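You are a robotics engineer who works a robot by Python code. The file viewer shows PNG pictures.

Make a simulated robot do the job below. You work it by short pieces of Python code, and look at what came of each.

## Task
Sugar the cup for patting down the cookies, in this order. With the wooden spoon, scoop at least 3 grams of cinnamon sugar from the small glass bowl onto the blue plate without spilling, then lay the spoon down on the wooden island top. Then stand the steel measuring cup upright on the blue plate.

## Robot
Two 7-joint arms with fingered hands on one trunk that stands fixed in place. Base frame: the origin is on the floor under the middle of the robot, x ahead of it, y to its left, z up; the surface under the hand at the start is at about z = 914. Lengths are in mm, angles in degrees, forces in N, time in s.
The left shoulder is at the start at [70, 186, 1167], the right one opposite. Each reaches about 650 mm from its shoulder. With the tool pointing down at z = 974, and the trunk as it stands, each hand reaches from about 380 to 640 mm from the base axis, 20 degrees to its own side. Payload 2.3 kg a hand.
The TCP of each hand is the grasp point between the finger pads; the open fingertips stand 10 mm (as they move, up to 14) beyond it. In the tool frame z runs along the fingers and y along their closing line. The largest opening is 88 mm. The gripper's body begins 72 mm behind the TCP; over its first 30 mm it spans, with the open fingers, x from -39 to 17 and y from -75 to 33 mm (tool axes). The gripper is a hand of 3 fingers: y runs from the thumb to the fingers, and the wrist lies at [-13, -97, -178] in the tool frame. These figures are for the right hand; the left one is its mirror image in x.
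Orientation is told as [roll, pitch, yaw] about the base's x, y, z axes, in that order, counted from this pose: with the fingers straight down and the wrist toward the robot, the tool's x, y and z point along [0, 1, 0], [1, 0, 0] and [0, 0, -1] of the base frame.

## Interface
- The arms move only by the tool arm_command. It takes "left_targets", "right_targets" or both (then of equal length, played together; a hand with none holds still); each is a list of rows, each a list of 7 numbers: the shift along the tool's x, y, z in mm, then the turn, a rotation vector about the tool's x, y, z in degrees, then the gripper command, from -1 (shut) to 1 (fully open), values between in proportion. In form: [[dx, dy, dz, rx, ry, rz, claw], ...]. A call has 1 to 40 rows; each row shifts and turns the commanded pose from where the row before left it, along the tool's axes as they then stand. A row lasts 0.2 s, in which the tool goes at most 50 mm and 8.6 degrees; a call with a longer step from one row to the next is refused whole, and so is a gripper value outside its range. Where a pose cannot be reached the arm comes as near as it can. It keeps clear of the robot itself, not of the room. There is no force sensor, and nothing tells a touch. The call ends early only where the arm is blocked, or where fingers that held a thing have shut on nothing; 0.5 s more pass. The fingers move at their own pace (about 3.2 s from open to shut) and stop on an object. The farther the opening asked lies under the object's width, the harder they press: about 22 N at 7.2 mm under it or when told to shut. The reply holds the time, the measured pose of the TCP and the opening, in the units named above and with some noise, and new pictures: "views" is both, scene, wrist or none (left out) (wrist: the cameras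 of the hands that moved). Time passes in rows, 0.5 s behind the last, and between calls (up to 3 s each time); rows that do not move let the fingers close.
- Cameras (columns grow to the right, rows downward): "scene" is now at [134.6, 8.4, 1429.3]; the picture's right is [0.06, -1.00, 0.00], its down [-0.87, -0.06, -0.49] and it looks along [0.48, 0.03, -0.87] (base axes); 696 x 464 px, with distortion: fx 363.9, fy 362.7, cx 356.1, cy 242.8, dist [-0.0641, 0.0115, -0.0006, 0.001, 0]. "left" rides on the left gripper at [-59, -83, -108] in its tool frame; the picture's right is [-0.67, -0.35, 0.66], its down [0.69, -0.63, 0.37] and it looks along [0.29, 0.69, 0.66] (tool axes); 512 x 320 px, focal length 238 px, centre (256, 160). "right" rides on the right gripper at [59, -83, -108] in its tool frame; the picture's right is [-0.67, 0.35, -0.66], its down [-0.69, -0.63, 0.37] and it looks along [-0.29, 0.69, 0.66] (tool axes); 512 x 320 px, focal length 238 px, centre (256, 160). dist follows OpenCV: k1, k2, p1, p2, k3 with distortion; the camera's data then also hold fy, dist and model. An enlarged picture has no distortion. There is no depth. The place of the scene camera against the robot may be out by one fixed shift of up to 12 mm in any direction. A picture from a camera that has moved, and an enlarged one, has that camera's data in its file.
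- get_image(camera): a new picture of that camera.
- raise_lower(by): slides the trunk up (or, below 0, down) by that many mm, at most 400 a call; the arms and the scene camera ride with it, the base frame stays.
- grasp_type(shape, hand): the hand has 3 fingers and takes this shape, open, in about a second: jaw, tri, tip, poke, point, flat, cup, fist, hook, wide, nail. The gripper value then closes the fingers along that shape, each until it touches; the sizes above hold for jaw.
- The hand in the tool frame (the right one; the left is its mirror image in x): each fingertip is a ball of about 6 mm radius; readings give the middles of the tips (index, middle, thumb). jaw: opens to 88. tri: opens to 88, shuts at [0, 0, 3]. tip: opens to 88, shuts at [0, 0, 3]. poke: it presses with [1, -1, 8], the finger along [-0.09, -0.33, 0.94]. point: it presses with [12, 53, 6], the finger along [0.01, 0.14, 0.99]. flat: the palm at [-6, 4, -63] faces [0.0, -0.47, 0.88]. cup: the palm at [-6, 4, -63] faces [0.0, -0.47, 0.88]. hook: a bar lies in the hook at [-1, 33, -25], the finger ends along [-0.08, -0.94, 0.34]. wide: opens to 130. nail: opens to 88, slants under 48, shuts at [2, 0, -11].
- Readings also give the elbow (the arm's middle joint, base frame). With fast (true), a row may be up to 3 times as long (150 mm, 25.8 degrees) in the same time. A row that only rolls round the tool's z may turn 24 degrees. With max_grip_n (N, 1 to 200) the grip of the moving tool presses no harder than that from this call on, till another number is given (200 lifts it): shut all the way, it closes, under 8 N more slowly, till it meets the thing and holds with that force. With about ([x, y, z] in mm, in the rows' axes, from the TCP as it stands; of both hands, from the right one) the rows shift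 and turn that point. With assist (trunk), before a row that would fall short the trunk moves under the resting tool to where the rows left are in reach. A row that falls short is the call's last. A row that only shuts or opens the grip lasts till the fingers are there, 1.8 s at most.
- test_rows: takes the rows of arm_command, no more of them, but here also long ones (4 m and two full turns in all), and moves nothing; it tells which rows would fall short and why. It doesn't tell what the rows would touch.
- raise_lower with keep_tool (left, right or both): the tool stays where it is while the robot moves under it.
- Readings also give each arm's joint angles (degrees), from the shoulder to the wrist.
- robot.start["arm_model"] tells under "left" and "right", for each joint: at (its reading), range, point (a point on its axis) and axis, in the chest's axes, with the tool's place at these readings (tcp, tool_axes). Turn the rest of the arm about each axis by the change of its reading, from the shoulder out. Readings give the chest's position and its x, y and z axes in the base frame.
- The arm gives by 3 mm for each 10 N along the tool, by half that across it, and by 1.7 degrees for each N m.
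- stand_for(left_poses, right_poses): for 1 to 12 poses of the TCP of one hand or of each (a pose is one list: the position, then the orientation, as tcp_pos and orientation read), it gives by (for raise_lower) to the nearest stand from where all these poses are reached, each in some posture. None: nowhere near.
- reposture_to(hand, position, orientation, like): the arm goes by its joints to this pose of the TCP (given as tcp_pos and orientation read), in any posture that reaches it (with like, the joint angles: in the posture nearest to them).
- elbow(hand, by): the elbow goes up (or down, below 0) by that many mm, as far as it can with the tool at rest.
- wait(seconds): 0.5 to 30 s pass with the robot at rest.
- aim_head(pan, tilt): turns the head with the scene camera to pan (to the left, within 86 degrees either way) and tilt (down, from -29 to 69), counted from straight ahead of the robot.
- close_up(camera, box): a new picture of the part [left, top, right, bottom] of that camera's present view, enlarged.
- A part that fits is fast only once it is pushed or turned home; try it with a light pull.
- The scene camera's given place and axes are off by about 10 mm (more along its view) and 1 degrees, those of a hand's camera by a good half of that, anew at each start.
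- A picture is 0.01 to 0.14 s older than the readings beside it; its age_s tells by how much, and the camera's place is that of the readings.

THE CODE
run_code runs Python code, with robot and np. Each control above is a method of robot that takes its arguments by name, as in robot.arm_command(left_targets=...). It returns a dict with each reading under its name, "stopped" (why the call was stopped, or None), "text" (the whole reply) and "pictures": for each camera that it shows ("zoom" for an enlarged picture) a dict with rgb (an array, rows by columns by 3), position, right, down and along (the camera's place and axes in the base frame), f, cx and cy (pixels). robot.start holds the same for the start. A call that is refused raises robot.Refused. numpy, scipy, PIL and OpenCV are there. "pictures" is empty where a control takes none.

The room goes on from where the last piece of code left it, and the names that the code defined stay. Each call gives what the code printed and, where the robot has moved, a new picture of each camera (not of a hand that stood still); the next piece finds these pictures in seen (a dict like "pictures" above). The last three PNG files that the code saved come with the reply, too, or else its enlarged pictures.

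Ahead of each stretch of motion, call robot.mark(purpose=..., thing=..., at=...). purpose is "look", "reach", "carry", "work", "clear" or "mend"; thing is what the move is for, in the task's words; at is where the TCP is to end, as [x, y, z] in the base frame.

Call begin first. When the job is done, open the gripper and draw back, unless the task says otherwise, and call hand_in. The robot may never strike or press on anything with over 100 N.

Request:
begin()

```text
The code runs in /workdir/runs/start0.
t: 0.0
left_tcp_pos: [373.6, 262.3, 1223.7]
left_orientation: [-0.2, 0.1, 0.0]
left_finger_gap: 87.6
left_shape: jaw
left_fingertips: [[-5.0, 49.7, 1.8], [9.0, 49.9, 2.8], [0.2, -49.7, 0.5]]
left_joint angles: [125.4, 61.4, 108.7, 99.0, 91.8, 107.2, -142.3]
left_elbow: [168.1, 377.6, 1246.3]
right_tcp_pos: [454.2, -37.8, 1219.4]
right_orientation: [0.0, 0.0, -0.1]
right_finger_gap: 87.6
right_shape: jaw
right_fingertips: [[4.5, 49.0, 1.3], [-8.2, 50.2, 3.3], [-0.1, -49.6, 1.4]]
right_joint angles: [162.6, -10.1, 21.1, 69.9, -13.6, -56.5, 28.1]
right_elbow: [154.9, -138.7, 1375.7]
trunk travel left (down, up): [-725.0, 115.0]
chest position: [4.4, 3.2, 1168.5]
chest axes: [[1.0, -0.0004, -0.0041], [0.0004, 1.0, -0.0023], [0.0041, 0.0023, 1.0]]
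head pan, tilt: [3.7, 60.7]
at 0 s; pictures: scene, right, left
```

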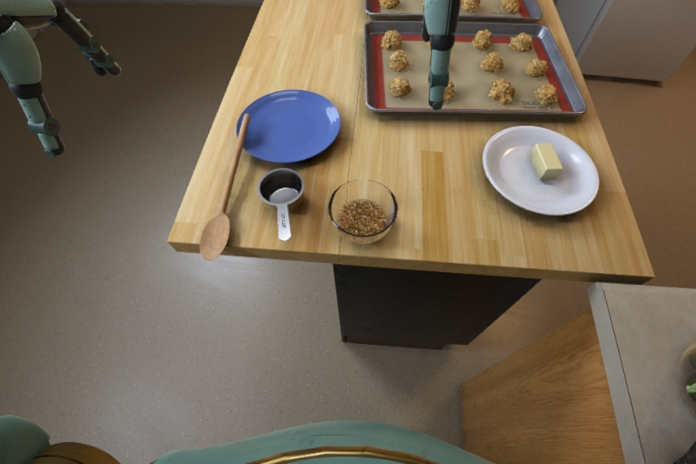

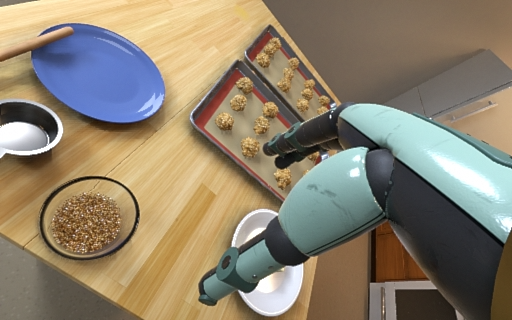

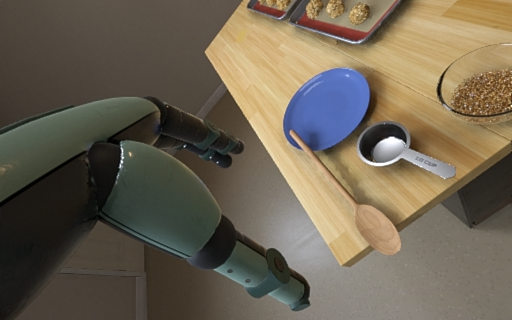

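```python
import json, pickle
from PIL import Image
print(robot.start.keys())
for k,v in robot.start.items():
    if k not in('pictures','text'): print(k,v)
for c,p in robot.start['pictures'].items():
    print(c,{k:v for k,v in p.items() if k!='rgb'})
Z={}
Z['s1']=robot.close_up(camera='scene',box=[170,70,420,280])['pictures']['zoom']
Z['s2']=robot.close_up(camera='scene',box=[310,165,420,255])['pictures']['zoom']
Z['s3']=robot.close_up(camera='scene',box=[180,160,320,270])['pictures']['zoom']
for k,p in Z.items():
    print(k,p['rgb'].shape,{k:v for k,v in p.items() if k!='rgb'})
```

```text
dict_keys(['stopped', 'text', 't', 'left_tcp_pos', 'left_orientation', 'left_finger_gap', 'left_shape', 'left_fingertips', 'left_joint angles', 'left_elbow', 'right_tcp_pos', 'right_orientation', 'right_finger_gap', 'right_shape', 'right_fingertips', 'right_joint angles', 'right_elbow', 'trunk travel left (down, up)', 'chest position', 'chest axes', 'head pan, tilt', 'pictures', 'arm_model'])
stopped None
t 0.0
left_tcp_pos [373.6, 262.3, 1223.7]
left_orientation [-0.2, 0.1, 0.0]
left_finger_gap 87.6
left_shape jaw
left_fingertips [[-5.0, 49.7, 1.8], [9.0, 49.9, 2.8], [0.2, -49.7, 0.5]]
left_joint angles [125.4, 61.4, 108.7, 99.0, 91.8, 107.2, -142.3]
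left_elbow [168.1, 377.6, 1246.3]
right_tcp_pos [454.2, -37.8, 1219.4]
right_orientation [0.0, 0.0, -0.1]
right_finger_gap 87.6
right_shape jaw
right_fingertips [[4.5, 49.0, 1.3], [-8.2, 50.2, 3.3], [-0.1, -49.6, 1.4]]
right_joint angles [162.6, -10.1, 21.1, 69.9, -13.6, -56.5, 28.1]
right_elbow [154.9, -138.7, 1375.7]
trunk travel left (down, up) [-725.0, 115.0]
chest position [4.4, 3.2, 1168.5]
chest axes [[1.0, -0.0004, -0.0041], [0.0004, 1.0, -0.0023], [0.0041, 0.0023, 1.0]]
head pan, tilt [3.7, 60.7]
arm_model {'left': {'at': [125.44, 61.35, 108.7, 98.96, 91.83, 107.15, -142.25], 'range': [[-66.0, 170.0], [-23.0, 147.0], [-147.0, 147.0], [2.0, 144.0], [-164.0, 164.0], [-115.0, 115.0], [-172.0, 172.0]], 'point': [[65.3, 129.5, 0.3], [65.3, 183.2, 0.4], [92.0, 243.4, 19.7], [165.6, 373.4, 82.0], [204.7, 352.0, 137.8], [265.3, 267.7, 237.1], [298.7, 267.9, 193.4]], 'axis': [[0.0, -1.0, -0.0023], [-0.5832, -0.0019, 0.8123], [-0.3894, -0.877, -0.2816], [0.781, -0.1523, -0.6057], [-0.4217, 0.5868, -0.6913], [0.4854, 0.79, 0.3745], [-0.6075, -0.0033, 0.7943]], 'slides': [False, False, False, False, False, False, False], 'tcp': [363.4, 255.8, 59.9], 'tool_axes': [[-0.0011, 1.0, 0.0033], [1.0, 0.0011, 0.0071], [0.0071, 0.0033, -1.0]]}, 'right': {'at': [162.63, -10.07, 21.06, 69.93, -13.64, -56.47, 28.06], 'range': [[-66.0, 170.0], [-23.0, 147.0], [-147.0, 147.0], [2.0, 144.0], [-164.0, 164.0], [-115.0, 115.0], [-172.0, 172.0]], 'point': [[65.3, -134.9, -0.3], [65.3, -188.7, -0.5], [85.2, -176.8, 64.2], [151.8, -141.0, 207.2], [213.3, -113.6, 230.8], [345.4, -57.2, 232.2], [378.8, -57.0, 188.5]], 'axis': [[0.0, -1.0, -0.0023], [0.9556, 0.0007, -0.2946], [0.2901, 0.1727, 0.9413], [-0.3915, 0.9189, -0.0479], [0.9198, 0.3923, 0.0092], [0.374, -0.8835, 0.2822], [0.6072, 0.0032, -0.7946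]], 'slides': [False, False, False, False, False, False, False], 'tcp': [443.5, -43.8, 55.0], 'tool_axes': [[-0.0002, 1.0, 0.0039], [1.0, 0.0002, 0.0067], [0.0067, 0.0039, -1.0]]}}
scene {'position': array([ 134.6,    8.4, 1429.3]), 'right': array([ 0.0638, -0.998 ,  0.0021]), 'down': array([-0.8726, -0.0568, -0.4851]), 'along': array([ 0.4842,  0.0292, -0.8745]), 'f': 363.9, 'cx': 356.1, 'cy': 242.8, 'fy': 362.7, 'dist': array([-0.0641,  0.0115, -0.0006,  0.001 ,  0.    ]), 'model': 'radial', 'age_s': 0.03}
right {'position': array([ 372.7,   21.8, 1328.5]), 'right': array([ 0.3489, -0.6691,  0.6562]), 'down': array([-0.6292, -0.6862, -0.365 ]), 'along': array([ 0.6945, -0.2856, -0.6605]), 'f': 238.5, 'cx': 256.0, 'cy': 160.0, 'age_s': 0.042}
left {'position': array([ 290.4,  203. , 1331.2]), 'right': array([-0.3489, -0.6722, -0.6531]), 'down': array([-0.6309,  0.6837, -0.3667]), 'along': array([ 0.693 ,  0.2842, -0.6626]), 'f': 238.5, 'cx': 256.0, 'cy': 160.0, 'age_s': 0.022}
s1 (460, 696, 3) {'position': array([ 134.6,    8.4, 1429.3]), 'right': array([ 0.0638, -0.998 ,  0.0021]), 'down': array([-0.8726, -0.0568, -0.4851]), 'along': array([ 0.4842,  0.0292, -0.8745]), 'f': 771.7, 'cx': 482.9, 'cy': 378.9, 'age_s': 0.03}
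s2 (460, 696, 3) {'position': array([ 134.6,    8.4, 1429.3]), 'right': array([ 0.0638, -0.998 ,  0.0021]), 'down': array([-0.8726, -0.0568, -0.4851]), 'along': array([ 0.4842,  0.0292, -0.8745]), 'f': 1844.5, 'cx': 302.7, 'cy': 397.2, 'age_s': 0.03}
s3 (460, 696, 3) {'position': array([ 134.6,    8.4, 1429.3]), 'right': array([ 0.0638, -0.998 ,  0.0021]), 'down': array([-0.8726, -0.0568, -0.4851]), 'along': array([ 0.4842,  0.0292, -0.8745]), 'f': 1488.6, 'cx': 789.0, 'cy': 346.1, 'age_s': 0.03}
at 0 s; pictures: 002_zoom.png, 003_zoom.png, 004_zoom.png
```

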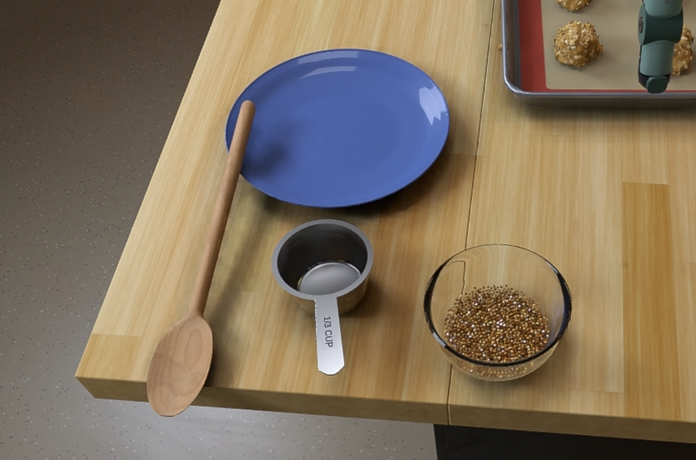

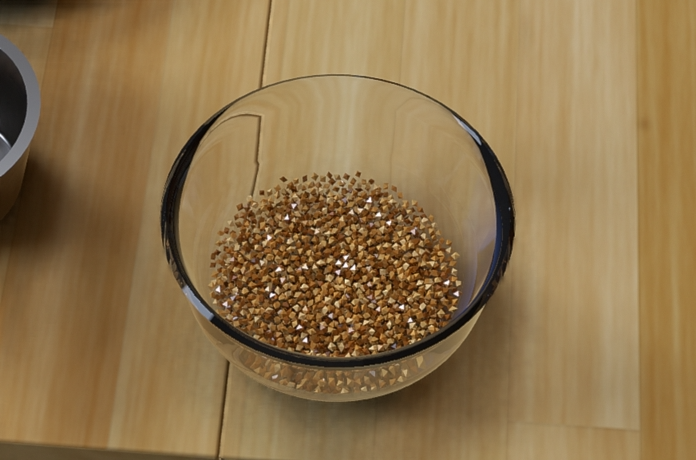

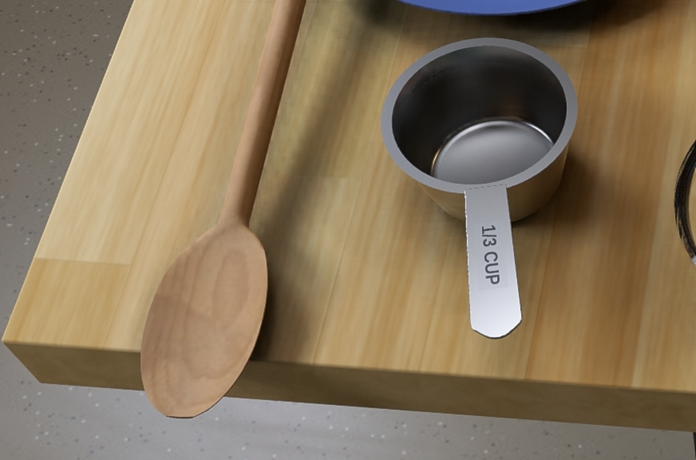

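```python
Z['l1']=robot.close_up(camera='left',box=[270,110,470,270])['pictures']['zoom']
Z['l2']=robot.close_up(camera='left',box=[380,20,512,140])['pictures']['zoom']
Z['r1']=robot.close_up(camera='right',box=[0,150,180,280])['pictures']['zoom']
for k in ['l1','l2','r1']:
    p=Z[k];print(k,p['rgb'].shape,{k:v for k,v in p.items() if k!='rgb'})
```

```text
l1 (320, 512, 3) {'position': array([ 290.4,  203. , 1331.2]), 'right': array([-0.3489, -0.6722, -0.6531]), 'down': array([-0.6309,  0.6837, -0.3667]), 'along': array([ 0.693 ,  0.2842, -0.6626]), 'f': 477.0, 'cx': 28.0, 'cy': 100.0, 'age_s': 0.022}
l2 (320, 512, 3) {'position': array([ 290.4,  203. , 1331.2]), 'right': array([-0.3489, -0.6722, -0.6531]), 'down': array([-0.6309,  0.6837, -0.3667]), 'along': array([ 0.693 ,  0.2842, -0.6626]), 'f': 636.0, 'cx': -170.7, 'cy': 373.3, 'age_s': 0.022}
r1 (320, 512, 3) {'position': array([ 372.7,   21.8, 1328.5]), 'right': array([ 0.3489, -0.6691,  0.6562]), 'down': array([-0.6292, -0.6862, -0.365 ]), 'along': array([ 0.6945, -0.2856, -0.6605]), 'f': 587.1, 'cx': 630.2, 'cy': 24.6, 'age_s': 0.042}
at 0 s; pictures: 005_zoom.png, 006_zoom.png, 007_zoom.png
```

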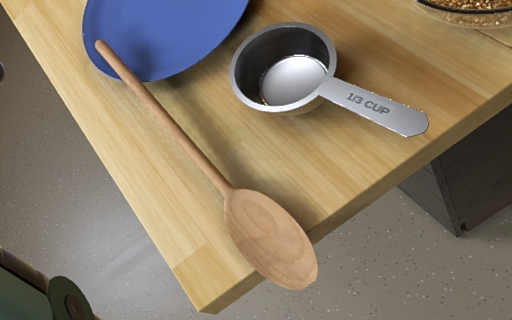

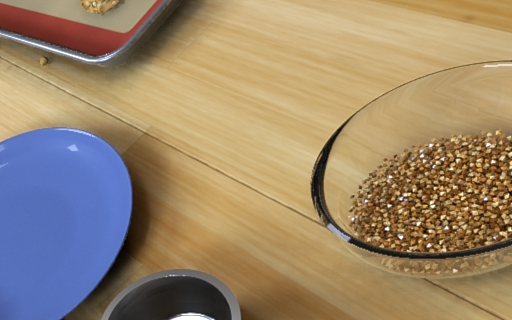

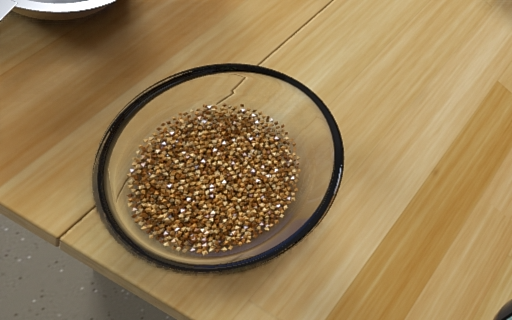

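```python
Z['r2']=robot.close_up(camera='right',box=[0,10,200,170])['pictures']['zoom']
Z['l3']=robot.close_up(camera='left',box=[265,55,395,165])['pictures']['zoom']
Z['s4']=robot.close_up(camera='scene',box=[215,80,355,175])['pictures']['zoom']
for k in ['r2','l3','s4']:
    p=Z[k];print(k,p['rgb'].shape,{k:v for k,v in p.items() if k!='rgb'})
```

```text
r2 (320, 512, 3) {'position': array([ 372.7,   21.8, 1328.5]), 'right': array([ 0.3489, -0.6691,  0.6562]), 'down': array([-0.6292, -0.6862, -0.365 ]), 'along': array([ 0.6945, -0.2856, -0.6605]), 'f': 477.0, 'cx': 512.0, 'cy': 300.0, 'age_s': 0.042}
l3 (320, 512, 3) {'position': array([ 290.4,  203. , 1331.2]), 'right': array([-0.3489, -0.6722, -0.6531]), 'down': array([-0.6309,  0.6837, -0.3667]), 'along': array([ 0.693 ,  0.2842, -0.6626]), 'f': 693.8, 'cx': 40.7, 'cy': 305.5, 'age_s': 0.022}
s4 (460, 696, 3) {'position': array([ 134.6,    8.4, 1429.3]), 'right': array([ 0.0638, -0.998 ,  0.0021]), 'down': array([-0.8726, -0.0568, -0.4851]), 'along': array([ 0.4842,  0.0292, -0.8745]), 'f': 1693.5, 'cx': 686.6, 'cy': 777.0, 'age_s': 0.03}
at 0 s; pictures: 008_zoom.png, 009_zoom.png, 010_zoom.png
```

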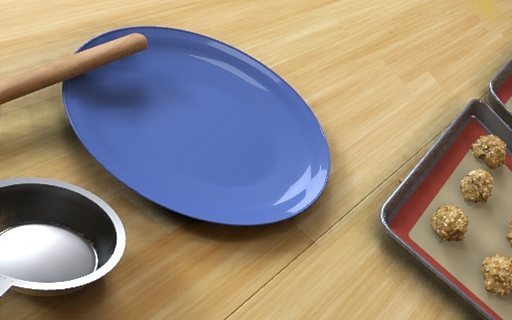

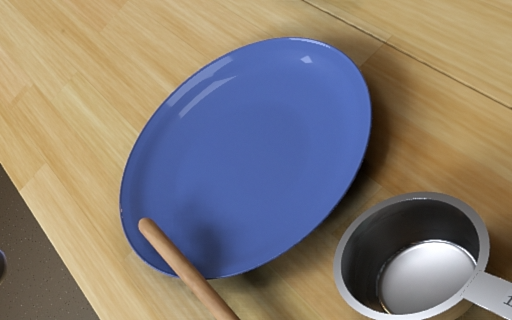

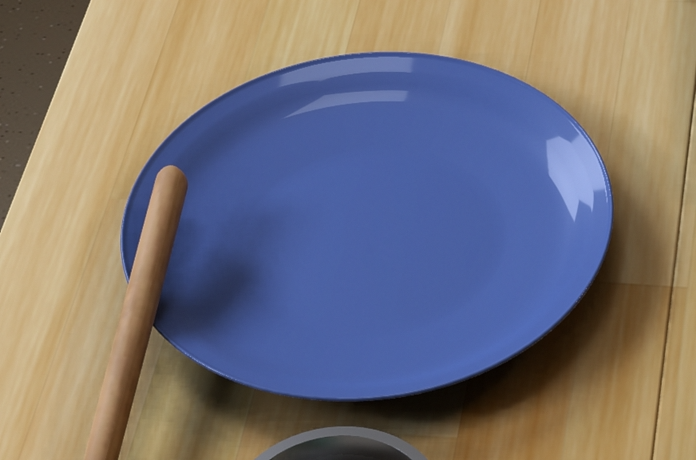

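```python
import cv2
from scipy.spatial.transform import Rotation as Rot
from scipy.optimize import least_squares
def ray(p,uv):
    u,v=uv
    if 'dist' in p:
        K=np.array([[p['f'],0,p['cx']],[0,p['fy'],p['cy']],[0,0,1]])
        x,y=cv2.undistortPoints(np.array([[[u,v]]],float),K,np.array(p['dist']))[0,0]
    else:
        x=(u-p['cx'])/p['f'];y=(v-p['cy'])/p['f']
    d=x*np.array(p['right'])+y*np.array(p['down'])+np.array(p['along'])
    return np.array(p['position'],float),d/np.linalg.norm(d)
def onz(p,uv,z):
    o,d=ray(p,uv);return o+d*(z-o[2])/d[2]
def tri(*obs):
    A=np.zeros((3,3));b=np.zeros(3);R=[]
    for p,uv in obs:
        o,d=ray(p,uv);M=np.eye(3)-np.outer(d,d);A+=M;b+=M@o;R.append((o,M))
    X=np.linalg.solve(A,b)
    return X.round(1),[round(float(np.linalg.norm(M@(X-o))),1) for o,M in R]
def proj(p,X):
    d=np.atleast_2d(X)-np.array(p['position'])
    c=np.stack([d@p['right'],d@p['down'],d@p['along']],1)
    if 'dist' in p:
        K=np.array([[p['f'],0,p['cx']],[0,p['fy'],p['cy']],[0,0,1]])
        return cv2.projectPoints(c,np.zeros(3),np.zeros(3),K,np.array(p['dist']))[0][:,0]
    return np.stack([c[:,0]/c[:,2]*p['f']+p['cx'],c[:,1]/c[:,2]*p['f']+p['cy']],1)
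S0=robot.start['pictures']
print('handle end',tri((Z['s4'],(171,170)),(Z['l3'],(144,222)),(Z['r2'],(144,40))))
print('handle end s,l',tri((Z['s4'],(171,170)),(Z['l3'],(144,222))))
print('handle end r,l',tri((Z['r2'],(144,40)),(Z['l3'],(144,222))))
print('spoon tip',tri((Z['s3'],(178,417)),(Z['l1'],(308,286))))
print('spoon neck',tri((Z['s3'],(234,222)),(Z['l1'],(229,193))))
print('table corner',tri((Z['s3'],(3,342)),(Z['l1'],(198,310))))
print('cup handle end',tri((Z['s3'],(496,338)),(Z['l1'],(428,125))))
print('seam edge',tri((Z['s1'],(448,404)),(Z['r1'],(60,238))))
print('crumb',tri((Z['s1'],(500,46)),(Z['l2'],(44,61))))
print('seam block',tri((Z['s4'],(671,287)),(Z['l2'],(144,133)),(Z['r2'],(314,242))))
for nm,p,uv in [('corner',Z['s3'],(3,342)),('corner',Z['l1'],(198,310)),('seam',Z['s1'],(448,404)),('seam',Z['r1'],(60,238)),('blk',Z['s4'],(671,287)),('blk',Z['l2'],(144,133)),('blk',Z['r2'],(314,242))]:
    print(nm,onz(p,uv,914).round(1))
```

```text
handle end (array([675.3, 257.2, 945.3]), [4.5, 1.4, 3.4])
handle end s,l (array([690.4, 260.3, 929.9]), [1.4, 1.4])
handle end r,l (array([671.7, 257.2, 951.1]), [0.4, 0.4])
spoon tip (array([374.8, 258.5, 912.9]), [1.0, 1.0])
spoon neck (array([464.7, 258.9, 913.7]), [0.8, 0.8])
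table corner (array([408.2, 343.7, 901.9]), [0.5, 0.5])
cup handle end (array([399.4, 130.3, 952.7]), [4.4, 4.4])
seam edge (array([412.1,  55.1, 883.9]), [2.3, 2.3])
crumb (array([827.4,  33.5, 899.6]), [3.9, 3.9])
seam block (array([666.7,  51.8, 906.6]), [7.0, 3.4, 6.4])
corner [401.6 336.3 914. ]
corner [405.2 339.4 914. ]
seam [396.7  50.4 914. ]
seam [409.5  55.1 914. ]
blk [651.3  46.9 914. ]
blk [664.  52. 914.]
blk [664.8  57.1 914. ]
at 0 s; pictures: none, as the robot has not moved
```

```python
def mosaic(cam,region,scale=3):
    # undistorted high-res picture from tiles
    W,H=(696,464) if cam=='scene' else (512,320)
    tw,th=W/scale,H/scale
    l,t,r,b=region
    nx=max(1,int(np.ceil((r-l-tw)/(tw*0.9)))+1); ny=max(1,int(np.ceil((b-t-th)/(th*0.9)))+1)
    tiles=[]
    for y in np.linspace(t,max(t,b-th),ny):
        for x in np.linspace(l,max(l,r-tw),nx):
            tiles.append(robot.close_up(camera=cam,box=[int(x),int(y),int(min(W,x+tw)),int(min(H,y+th))])['pictures']['zoom'])
    f=float(np.median([p['f'] for p in tiles]))
    x0=min(-p['cx']/p['f'] for p in tiles);y0=min(-p['cy']/p['f'] for p in tiles)
    x1=max((p['rgb'].shape[1]-p['cx'])/p['f'] for p in tiles);y1=max((p['rgb'].shape[0]-p['cy'])/p['f'] for p in tiles)
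    w,h=int((x1-x0)*f),int((y1-y0)*f)
    acc=np.zeros((h,w,3),np.float32);ws=np.zeros((h,w),np.float32)
    for p in tiles:
        s=f/p['f'];M=np.array([[s,0,-p['cx']*s-x0*f],[0,s,-p['cy']*s-y0*f]])
        hh,ww=p['rgb'].shape[:2]
        wt=np.minimum.outer(np.minimum(np.arange(hh),np.arange(hh)[::-1]),np.minimum(np.arange(ww),np.arange(ww)[::-1])).astype(np.float32).clip(0,30)
        wt=cv2.warpAffine(wt,M,(w,h))
        acc+=cv2.warpAffine(p['rgb'].astype(np.float32),M,(w,h),flags=cv2.INTER_CUBIC)*wt[...,None];ws+=wt
    q={k:v for k,v in tiles[0].items()}
    q.update(rgb=(acc/np.maximum(ws,1e-6)[...,None]).clip(0,255).astype(np.uint8),f=f,cx=-x0*f,cy=-y0*f,cam=cam)
    return q
M={}
M['s0']=mosaic('scene',[0,0,696,300],3)
M['l0']=mosaic('left',[170,0,512,320],3)
M['r0']=mosaic('right',[0,0,340,320],3)
for k in M:
    Image.fromarray(M[k]['rgb']).save(f'm_{k}.png');print(k,M[k]['rgb'].shape,M[k]['f'],M[k]['cx'],M[k]['cy'])
```

```text
s0 (906, 2092, 3) 1011.6500000000001 1075.3034409603642 731.595798406292
l0 (958, 1025, 3) 714.1 259.29048086359177 479.1
r0 (958, 1018, 3) 714.1 766.4918557705694 479.1
at 0 s; pictures: m_l0.png, m_r0.png
```

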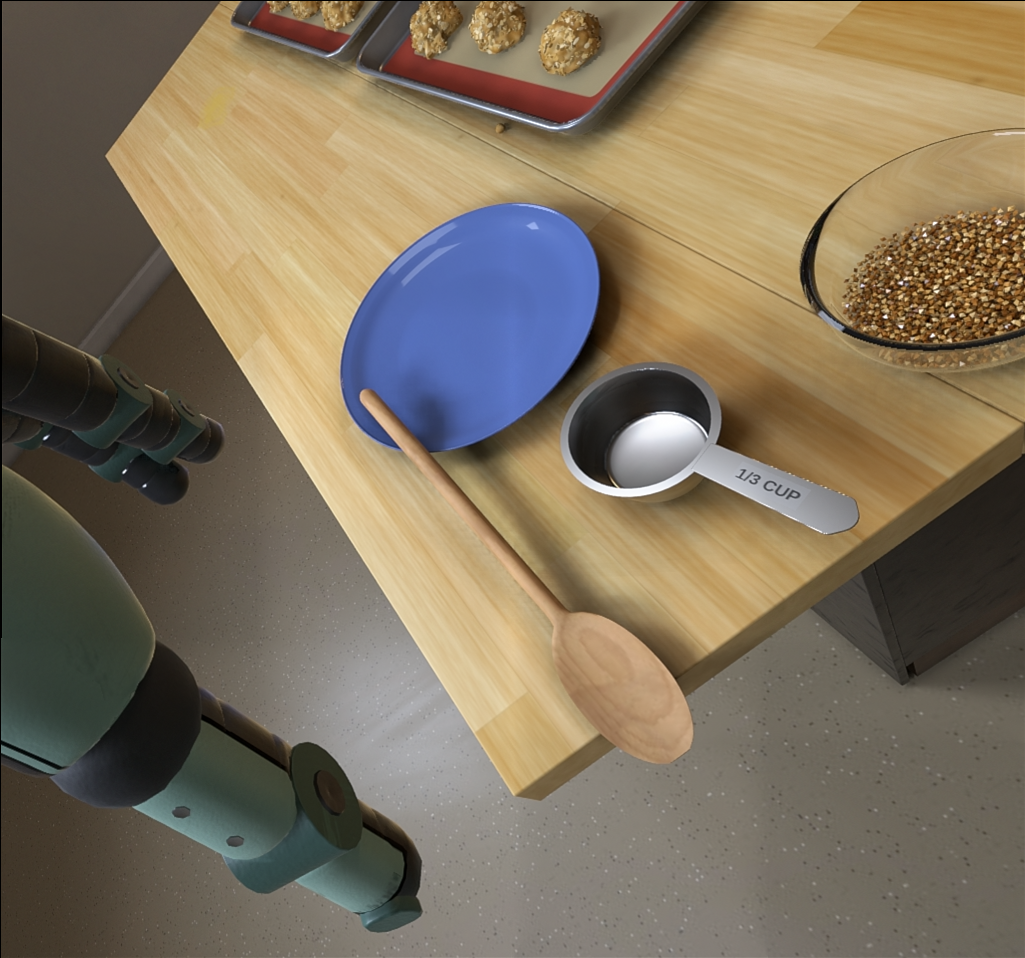

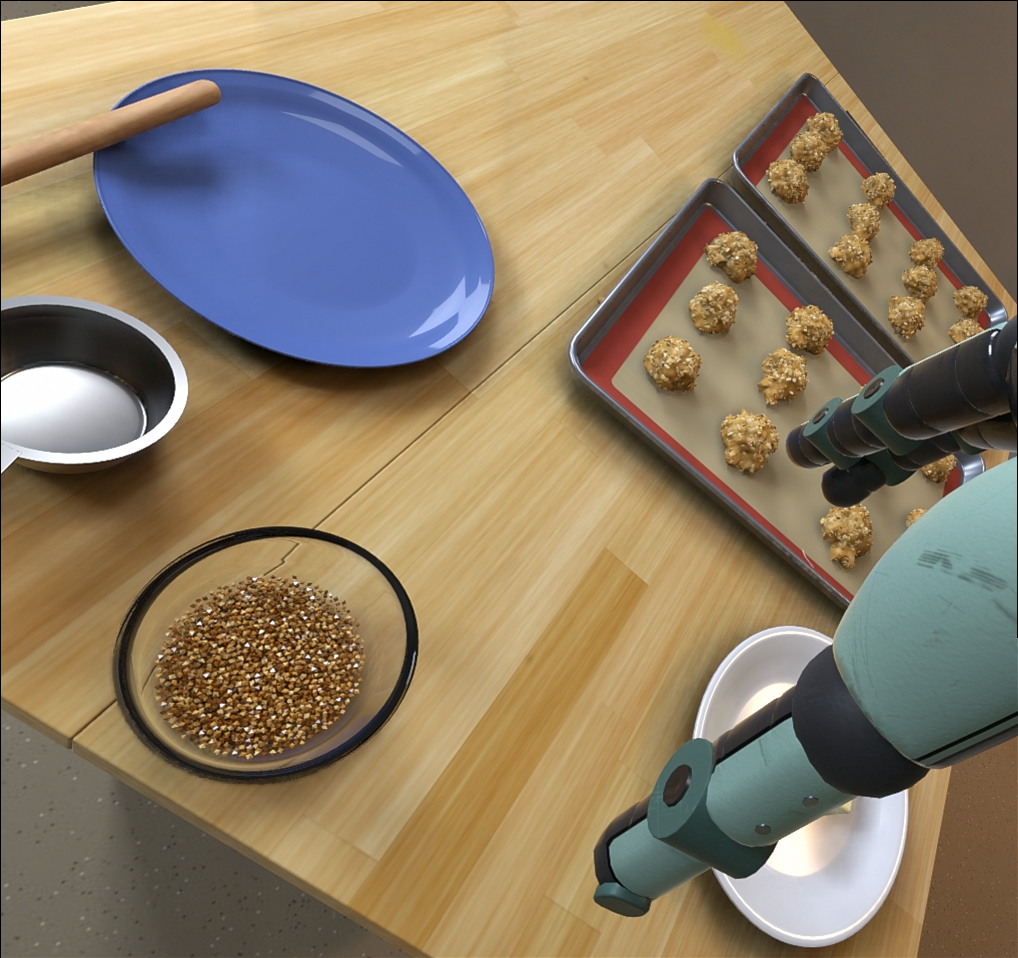

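```python
def ortho(p,z=914,xr=(370,950),yr=(-250,380),res=0.5):
    xs=np.arange(xr[1],xr[0],-res);ys=np.arange(yr[1],yr[0],-res)
    X,Y=np.meshgrid(xs,ys,indexing='ij')
    P=np.stack([X.ravel(),Y.ravel(),np.full(X.size,z)],1)
    uv=proj(p,P).reshape(X.shape+(2,)).astype(np.float32)
    uv[((P-p['position'])@p['along']).reshape(X.shape)<10]=-1
    return cv2.remap(p['rgb'],uv[...,0],uv[...,1],cv2.INTER_CUBIC)
O={k:ortho(M[k]) for k in M}
def hp(im):
    g=cv2.cvtColor(im,cv2.COLOR_RGB2GRAY).astype(np.float32);g=np.log(g+10)
    return cv2.GaussianBlur(g,(0,0),1.2)-cv2.GaussianBlur(g,(0,0),12)
Image.fromarray(cv2.resize(np.hstack([O[k] for k in O]),None,fx=0.5,fy=0.5,interpolation=cv2.INTER_AREA)).save('o.png')
Image.fromarray(cv2.resize(np.hstack([(hp(O[k])*1500+128).clip(0,255).astype(np.uint8) for k in O]),None,fx=0.5,fy=0.5,interpolation=cv2.INTER_AREA)).save('o2.png')
```

```text
at 0 s; pictures: o.png, o2.png
```

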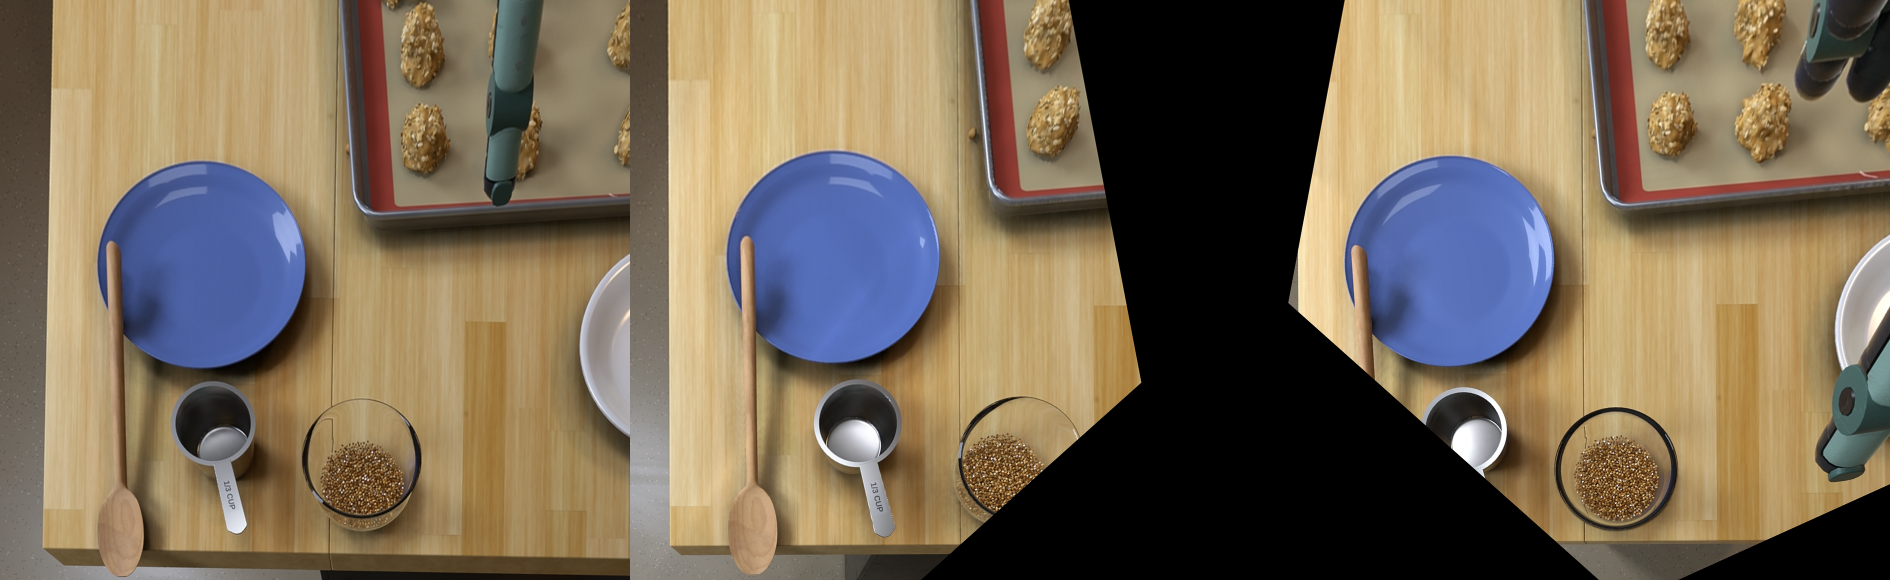

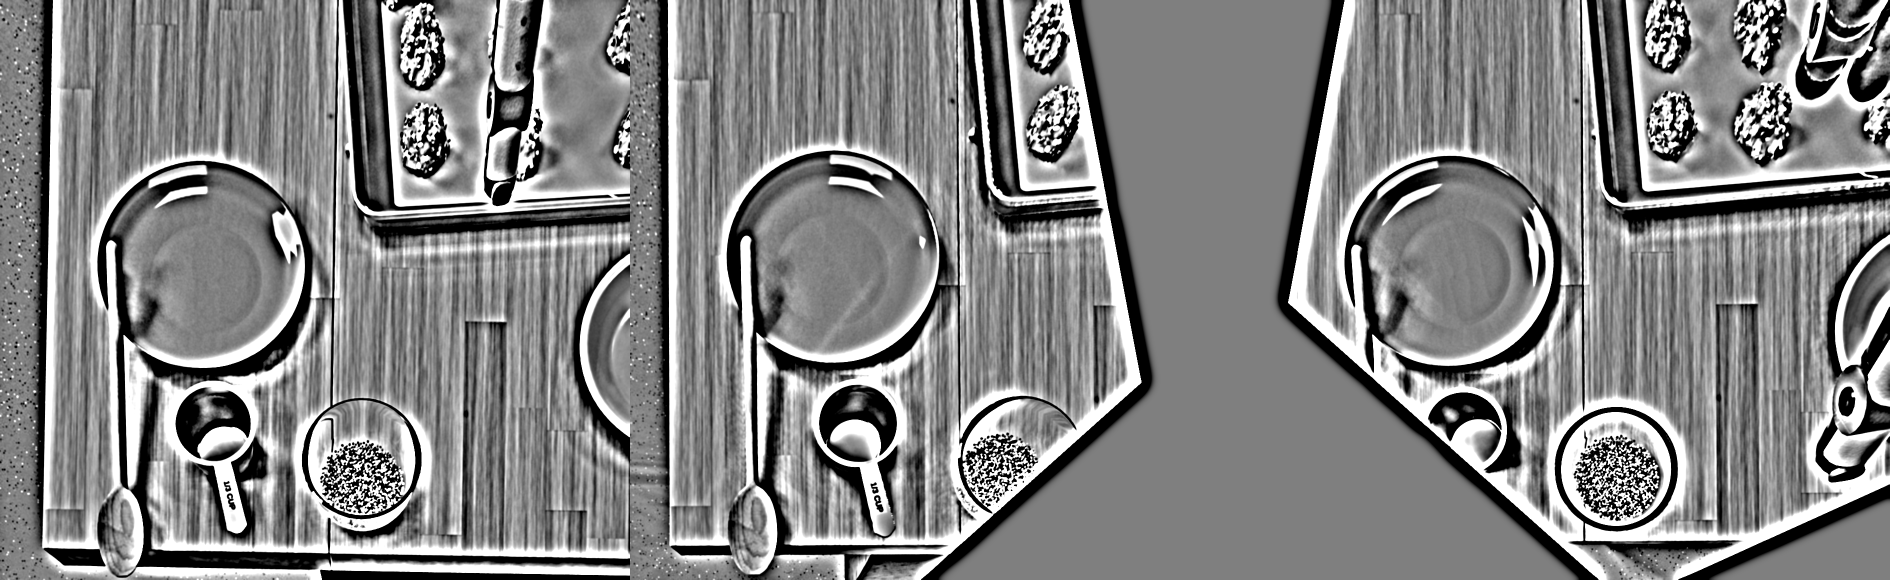

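```python
CORR={c:np.zeros(6) for c in ['scene','left','right']}
def cor(p,c=None,extra=None):
    c=CORR[p['cam']] if c is None else c
    if extra is None: extra=p.get('extra',np.zeros(6))
    c=c+extra
    R=np.stack([p['right'],p['down'],p['along']],1)
    U,_,Vt=np.linalg.svd(R);R=U@Vt
    R2=R@Rot.from_rotvec(np.radians(c[3:])).as_matrix()
    q=dict(p);q.update(position=np.array(p['position'])+R@c[:3],right=R2[:,0],down=R2[:,1],along=R2[:,2]);return q
def onzN(p,uv,z):
    uv=np.atleast_2d(uv)
    d=np.outer((uv[:,0]-p['cx'])/p['f'],p['right'])+np.outer((uv[:,1]-p['cy'])/p['f'],p['down'])+p['along']
    return p['position']+d*((z-p['position'][2])/d[:,2])[:,None]
def woodmask(im):
    h=cv2.cvtColor(cv2.GaussianBlur(im,(0,0),2),cv2.COLOR_RGB2HSV)
    m=(h[...,0]>=16)&(h[...,0]<=25)&(h[...,1]>70)&(h[...,2]>90)
    return m
def pix2w(r,c,xr=(370,950),yr=(-250,380),res=0.5,z=914): return np.array([xr[1]-r*res,yr[1]-c*res,z])
def match(pa,pb,sr=44,hw=36,step=36,thr=0.6,z=914):
    A=ortho(cor(pa),z);B=ortho(cor(pb),z)
    ma=woodmask(A);mb=woodmask(B)
    ma[:440,690:]=False
    def hp2(im):
        g=np.log(cv2.cvtColor(im,cv2.COLOR_RGB2GRAY).astype(np.float32)+10)
        g=(cv2.GaussianBlur(g,(0,0),1.5)-cv2.GaussianBlur(g,(0,0),8))
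        return (g-0.7*cv2.blur(g,(1,41))).clip(-0.05,0.05)
    a=hp2(A);b=hp2(B);out=[]
    for r in range(hw+sr,a.shape[0]-hw-sr,step):
        for c in range(hw+sr,a.shape[1]-hw-sr,step):
            if ma[r-hw-6:r+hw+6,c-hw-6:c+hw+6].mean()<0.995: continue
            s=cv2.matchTemplate(b[r-hw-sr:r+hw+sr+1,c-hw-sr:c+hw+sr+1],a[r-hw:r+hw+1,c-hw:c+hw+1],cv2.TM_CCOEFF_NORMED)
            i,j=np.unravel_index(s.argmax(),s.shape)
            if s[i,j]<thr or min(i,j)<1 or max(i,j)>=2*sr: continue
            r2,c2=r+i-sr,c+j-sr
            if mb[r2-hw:r2+hw,c2-hw:c2+hw].mean()<0.995: continue
            di=(s[i-1,j]-s[i+1,j])/(2*(s[i-1,j]-2*s[i,j]+s[i+1,j]));dj=(s[i,j-1]-s[i,j+1])/(2*(s[i,j-1]-2*s[i,j]+s[i,j+1]))
            out.append(np.r_[proj(cor(pa),pix2w(r,c,z=z))[0],proj(cor(pb),pix2w(r2+di,c2+dj,z=z))[0],s[i,j]])
    return np.array(out)
MT={}
for a,b in [('s0','l0'),('s0','r0'),('l0','r0')]:
    MT[a,b]=match(M[a],M[b],thr=0.55);print(a,b,len(MT[a,b]))
ZT=914.
def ba(verbose=True):
    global ZT
    cams=['scene','left','right']
    def res(x):
        C={c:x[6*i:6*i+6] for i,c in enumerate(cams)};z=x[18];r=[]
        V={k:cor(M[k],C[M[k]['cam']]) for k in M}
        for (a,b),m in MT.items():
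            if len(m)==0: continue
            d=(onzN(V[a],m[:,:2],z)-onzN(V[b],m[:,2:4],z))[:,:2]/[0.8,0.3]
            d=d.ravel();r.append(np.sign(d)*np.sqrt(np.log1p(d*d)))
        r.append(C['scene']/[7,7,10,.7,.7,.7]);r.append(C['left']/[3,3,4,.4,.4,.4]);r.append(C['right']/[3,3,4,.4,.4,.4]);r.append([(z-914)/2])
        return np.concatenate(r)
    x0=np.r_[CORR['scene'],CORR['left'],CORR['right'],ZT]
    s=least_squares(res,x0)
    for i,c in enumerate(cams): CORR[c]=s.x[6*i:6*i+6]
    ZT=s.x[18]
    if verbose:
        print({c:CORR[c].round(2) for c in cams},ZT)
        for (a,b),m in MT.items():
            d=(onzN(cor(M[a]),m[:,:2],ZT)-onzN(cor(M[b]),m[:,2:4],ZT))[:,:2];print(a,b,len(m),np.median(abs(d),0).round(2))
ba()
for a,b in [('s0','l0'),('s0','r0'),('l0','r0')]:
    MT[a,b]=match(M[a],M[b],sr=10,hw=30,step=24,thr=0.55)
ba()
```

```text
s0 l0 176
s0 r0 214
l0 r0 144
{'scene': array([-0.35, -7.41,  3.44,  0.26, -0.41, -1.03]), 'left': array([ 0.54,  3.43,  5.28,  0.2 , -0.24,  0.09]), 'right': array([ 2.25,  2.36, -0.88, -0.02, -0.29,  0.41])} 915.0003478361734
s0 l0 176 [0.13 0.04]
s0 r0 214 [0.13 0.02]
l0 r0 144 [0.08 0.03]
{'scene': array([-0.81, -7.54,  4.88,  0.26, -0.38, -1.  ]), 'left': array([ 1.32,  3.43,  6.13,  0.24, -0.22,  0.09]), 'right': array([ 1.57,  2.47, -0.44, -0.04, -0.27,  0.42])} 915.7020988479635
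s0 l0 456 [0.11 0.03]
s0 r0 559 [0.09 0.02]
l0 r0 377 [0.1  0.03]
at 0 s; pictures: none, as the robot has not moved
```

```python
for k in Z: Z[k]['cam']={'s':'scene','l':'left','r':'right'}[k[0]]
def C(k): return cor(Z[k] if k in Z else M[k])
print('handle end',tri((C('s4'),(171,180)),(C('l3'),(147,227)),(C('r2'),(138,42))))
print('spoon tip',tri((C('s3'),(178,417)),(C('l1'),(308,285))))
print('spoon neck',tri((C('s3'),(234,222)),(C('l1'),(229,193))))
print('table corner',tri((C('s3'),(3,342)),(C('l1'),(198,310))))
print('cup handle end',tri((C('s3'),(496,338)),(C('l1'),(428,125))))
def zoom(name,cam,box):
    Z[name]=robot.close_up(camera=cam,box=[int(round(b)) for b in box])['pictures']['zoom'];Z[name]['cam']=cam;return Z[name]
zoom('sb','scene',[305,172,421,249]);zoom('sh','scene',[157,198,273,275])
MB={}
MB['rb']=mosaic('right',[30,168,148,268],5);MB['lb']=mosaic('left',[425,35,512,130],6);MB['lh']=mosaic('left',[335,190,420,262],6)
Z.update(MB)
for k in ['rb','lb','lh']: Image.fromarray(Z[k]['rgb']).save(k+'.png')
```

```text
handle end (array([670.5, 260.8, 946.6]), [1.0, 1.0, 0.1])
spoon tip (array([377. , 259.6, 920.8]), [0.1, 0.1])
spoon neck (array([462.2, 259.5, 926.1]), [0.5, 0.5])
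table corner (array([408.1, 342.4, 911.9]), [0.4, 0.4])
cup handle end (array([401.8, 134.8, 959.1]), [1.4, 1.4])
at 0 s; pictures: rb.png, lb.png, lh.png
```

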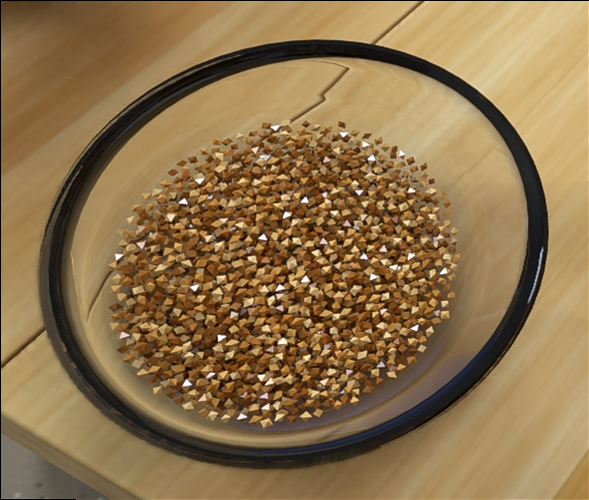

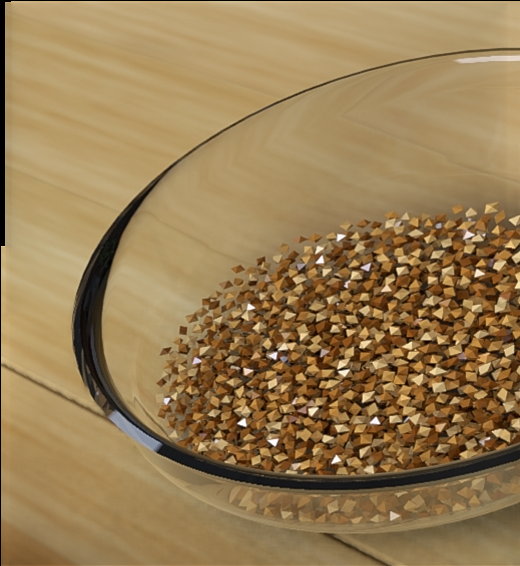

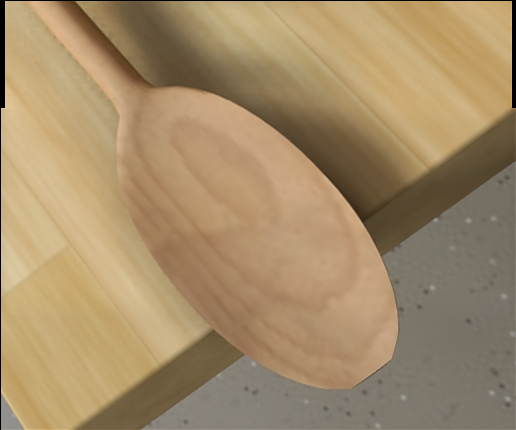

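```python
def fitcircle(obs,x0):
    def res(x):
        return np.concatenate([np.linalg.norm(onzN(C(k),np.array(uv,float),x[2])[:,:2]-x[:2],axis=1)-x[3] for k,uv in obs])
    s=least_squares(res,x0);return s.x.round(1),res(s.x).round(1)
print('bowl outer rim',*fitcircle([('s2',[(340,74),(250,93),(200,127),(161,220),(515,225),(470,127),(420,92),(335,367),(240,340),(440,338)]),
 ('rb',[(320,40),(200,68),(100,137),(549,235),(500,115),(420,58),(500,360),(400,432)]),
 ('lb',[(500,49),(400,61),(300,93),(200,146),(160,456),(250,481),(360,489),(480,474)])],[460,20,965,53]))
print('plate',*fitcircle([('s4',[(385,52),(250,79),(122,235),(200,363),(350,400),(500,365),(612,210),(540,93)]),
 ('l3',[(293,38),(200,70),(120,200),(150,266),(280,254),(350,185),(371,110),(350,60)]),
 ('r2',[(160,27),(250,58),(310,112),(330,165),(300,211),(240,225),(150,199),(85,147)])],[670,170,935,100]))
print('cup',*fitcircle([('s3',[(490,38),(420,62),(381,128),(410,177),(455,192),(540,172),(578,108),(550,57)]),
 ('l0',[(655,363),(595,382),(560,440),(580,483),(630,497),(685,478),(722,420),(700,375)]),
 ('r0',[(50,296),(130,318),(188,390),(160,440),(70,464)])],[500,160,955,38]))
print('cup bottom',*fitcircle([('s3',[(500,119),(455,135),(432,168),(535,127),(553,144)]),
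 ('l0',[(665,412),(625,426),(606,460),(615,483),(695,421)]),
 ('r0',[(60,361),(120,378),(146,412),(140,436)])],[500,160,916,28]))
def sweep(keys,xr,yr,zs,res=0.25,sig=(1,8),win=21):
    sc=[]
    for z in zs:
        I=[]
        for k in keys:
            g=np.log(cv2.cvtColor(ortho(C(k),z,xr,yr,res),cv2.COLOR_RGB2GRAY).astype(np.float32)+10)
            I.append(cv2.GaussianBlur(g,(0,0),sig[0])-cv2.GaussianBlur(g,(0,0),sig[1]))
        s=0;n=0
        B=lambda a:cv2.GaussianBlur(a,(0,0),win)
        for i in range(len(I)):
            for j in range(i):
                s=s+B(I[i]*I[j])/np.sqrt(B(I[i]**2)*B(I[j]**2)+1e-12);n+=1
        sc.append(s/n)
    sc=np.array(sc);return np.array(zs)[sc.argmax(0)],sc.max(0)
np.set_printoptions(linewidth=200,suppress=True)
h,s=sweep(['sb','rb','lb'],(420,520),(-25,75),np.arange(916,960,0.5),win=14)
print(h[20::30,20::30]);print(s[20::30,20::30].round(2))
h,s=sweep(['sh','lh'],(370,470),(230,290),np.arange(910,935,0.5),win=14,sig=(1.5,6))
print(h[20::30,20::20]);print(s[20::30,20::20].round(2))
```

```text
bowl outer rim [465.4  23.5 968.1  53.5] [ 0.4  0.1  0.3  0.   0.3 -0.3  0.3  0.3 -0.2 -0.6  0.  -0.8 -0.5  0.4
 -0.6  0.1  0.3 -0.9  0.2  0.4 -0.1 -0.4  0.4 -0.4  0.2  1.1]
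plate [671.1 181.8 935.9  99.4] [ 0.8  1.6 -0.  -0.1  0.2  0.9  0.4  0.6  0.1 -0.2 -0.4  0.7 -0.2  0.1
 -0.2 -0.2  0.1 -2.1 -1.6  1.4 -0.6 -0.2 -0.9  0.1]
cup [504.3 161.4 954.   39. ] [ 0.5 -0.9  0.1  0.  -0.8 -0.4  0.1  0.2 -0.5 -0.4  0.3  0.7  0.2 -0.3
  0.4  0.5  0.4 -0.7  0.1  0.4 -0. ]
cup bottom [504.4 161.3 917.6  26.4] [-0.5 -0.8  0.2 -0.1  0.1  0.1 -0.4 -0.2 -0.5  0.3  1.3  0.9  0.3 -0.7]
[[954.5 955.5 959.5 959.5 959.5 934.5 942.  935.5 932.5 931.5 918.5 918.  918. ]
 [930.  919.  959.5 935.  934.5 934.  934.  934.5 934.  933.5 941.5 929.5 917.5]
 [924.5 917.5 942.  935.  934.5 933.5 933.5 933.5 934.  934.  933.5 931.  927. ]
 [925.5 925.  935.  934.5 934.5 934.  934.  934.  934.  933.5 933.5 933.5 918.5]
 [949.5 934.5 934.  934.  934.  934.  933.5 933.5 933.5 933.5 934.  933.5 934. ]
 [949.5 933.5 933.  933.5 934.  934.  934.  934.  934.  933.5 933.5 933.  959.5]
 [950.5 933.5 933.5 933.5 934.  934.  934.  934.  933.5 933.5 933.5 933.  933. ]
 [953.  933.  933.  933.  933.5 933.5 933.5 934.  933.5 933.5 933.5 933.5 959.5]
 [920.5 933.5 933.5 933.5 933.5 933.5 934.  933.5 933.5 933.5 933.5 933.  959.5]
 [923.  922.5 934.  933.5 934.  934.  934.  933.5 934.  933.5 933.5 937.  959.5]
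 [924.5 922.5 922.  950.5 934.5 934.  934.  934.  934.5 934.5 934.5 942.  940. ]
 [947.  922.  916.  916.  938.5 935.5 934.5 935.  927.  919.  935.  936.5 939. ]
 [945.5 943.5 938.5 935.5 934.  959.5 929.5 930.5 932.5 933.5 934.5 919.  916. ]]
[[0.33 0.16 0.12 0.2  0.22 0.37 0.45 0.57 0.38 0.21 0.11 0.11 0.09]
 [0.06 0.12 0.14 0.25 0.66 0.71 0.64 0.65 0.74 0.5  0.18 0.15 0.32]
 [0.   0.12 0.24 0.54 0.43 0.47 0.44 0.42 0.65 0.61 0.44 0.14 0.17]
 [0.06 0.2  0.37 0.47 0.37 0.5  0.53 0.63 0.6  0.47 0.51 0.53 0.1 ]
 [0.13 0.31 0.45 0.57 0.54 0.52 0.56 0.58 0.58 0.61 0.65 0.64 0.22]
 [0.28 0.24 0.51 0.66 0.62 0.53 0.58 0.61 0.6  0.65 0.59 0.49 0.32]
 [0.36 0.3  0.5  0.55 0.54 0.57 0.59 0.56 0.57 0.62 0.53 0.36 0.23]
 [0.29 0.27 0.45 0.57 0.51 0.57 0.53 0.57 0.52 0.44 0.42 0.31 0.12]
 [0.22 0.14 0.29 0.51 0.63 0.63 0.54 0.54 0.44 0.22 0.27 0.16 0.23]
 [0.22 0.18 0.15 0.36 0.47 0.54 0.56 0.46 0.36 0.19 0.13 0.04 0.19]
 [0.26 0.24 0.07 0.09 0.29 0.46 0.43 0.27 0.18 0.07 0.08 0.1  0.14]
 [0.26 0.1  0.18 0.1  0.25 0.19 0.23 0.07 0.06 0.09 0.12 0.18 0.13]
 [0.22 0.23 0.22 0.31 0.26 0.04 0.1  0.14 0.18 0.22 0.2  0.13 0.07]]
[[915.5 929.5 929.  929.5 930.  925.5 925.5 925.5 925.5 917.  915.5]
 [916.  927.  927.  927.5 928.5 927.5 926.  926.5 928.  928.5 926.5]
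 [925.5 926.5 926.  926.  926.  926.  927.5 929.  929.5 929.5 930. ]
 [925.5 925.5 925.  924.5 924.  924.  925.  929.5 930.  930.5 930.5]
 [924.5 924.5 924.  923.  922.5 923.  923.5 928.5 930.5 930.5 930.5]
 [923.5 923.5 922.5 921.5 921.5 921.5 922.  925.  929.5 930.  929.5]
 [923.  923.  921.5 920.5 920.5 921.  921.5 924.  929.  929.  929. ]
 [922.  922.  920.5 920.  920.  920.  921.5 923.5 928.5 928.5 928.5]
 [917.5 920.  920.5 919.5 919.5 920.  921.  926.5 927.5 927.5 928. ]
 [920.5 921.  920.5 919.5 919.5 920.  921.  926.  927.  927.5 927.5]
 [920.5 921.  921.  920.  920.  920.5 922.  925.5 926.  926.5 927. ]
 [931.5 934.5 921.5 922.  922.5 923.  924.5 925.5 926.  926.  926.5]
 [933.5 934.5 910.  911.5 923.  923.5 924.  925.  925.5 926.  915.5]]
[[0.79 0.45 0.52 0.47 0.64 0.72 0.89 0.86 0.67 0.42 0.89]
 [0.5  0.49 0.67 0.72 0.73 0.71 0.79 0.8  0.87 0.86 0.58]
 [0.36 0.61 0.84 0.87 0.86 0.82 0.88 0.95 0.97 0.96 0.92]
 [0.45 0.63 0.83 0.91 0.92 0.93 0.84 0.85 0.97 0.98 0.98]
 [0.81 0.88 0.86 0.92 0.94 0.94 0.86 0.54 0.94 0.98 0.97]
 [0.89 0.93 0.88 0.96 0.97 0.97 0.89 0.53 0.85 0.97 0.96]
 [0.92 0.93 0.86 0.97 0.96 0.95 0.9  0.53 0.8  0.98 0.98]
 [0.53 0.72 0.91 0.97 0.96 0.92 0.89 0.34 0.89 0.96 0.97]
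 [0.54 0.5  0.77 0.95 0.97 0.95 0.86 0.48 0.93 0.95 0.93]
 [0.36 0.52 0.6  0.88 0.97 0.94 0.85 0.51 0.87 0.89 0.83]
 [0.1  0.28 0.47 0.63 0.87 0.82 0.5  0.63 0.8  0.78 0.53]
 [0.13 0.07 0.04 0.11 0.33 0.61 0.62 0.65 0.59 0.42 0.15]
 [0.09 0.07 0.11 0.05 0.13 0.53 0.59 0.6  0.59 0.33 0.17]]
at 0 s; pictures: none, as the robot has not moved
```

```python
from PIL import ImageDraw
def grid(im,xr,yr,res,step=10):
    I=Image.fromarray(im);d=ImageDraw.Draw(I,'RGBA')
    for x in np.arange(np.ceil(xr[0]/step)*step,xr[1],step):
        r=(xr[1]-x)/res;d.line([(0,r),(I.width,r)],fill=(0,255,255,60));d.text((0,r),str(int(x)),fill=(0,0,0,255))
    for y in np.arange(np.ceil(yr[0]/step)*step,yr[1],step):
        c=(yr[1]-y)/res;d.line([(c,0),(c,I.height)],fill=(0,255,255,60));d.text((c,0),str(int(y)),fill=(0,0,0,255))
    return np.array(I)
xr=(365,490);yr=(225,295)
Image.fromarray(np.hstack([grid(ortho(C(k),925,xr,yr,0.15),xr,yr,0.15) for k in ['sh','lh']])).save('a.png')
xr=(450,700);yr=(235,285)
Image.fromarray(np.hstack([grid(ortho(C(k),935,xr,yr,0.25),xr,yr,0.25) for k in ['s0','l0','r0']])).save('b.png')
Image.fromarray(cv2.resize(Z['sb']['rgb'],None,fx=2,fy=2,interpolation=cv2.INTER_CUBIC)).save('c.png')
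```

```text
at 0 s; pictures: a.png, b.png, c.png
```

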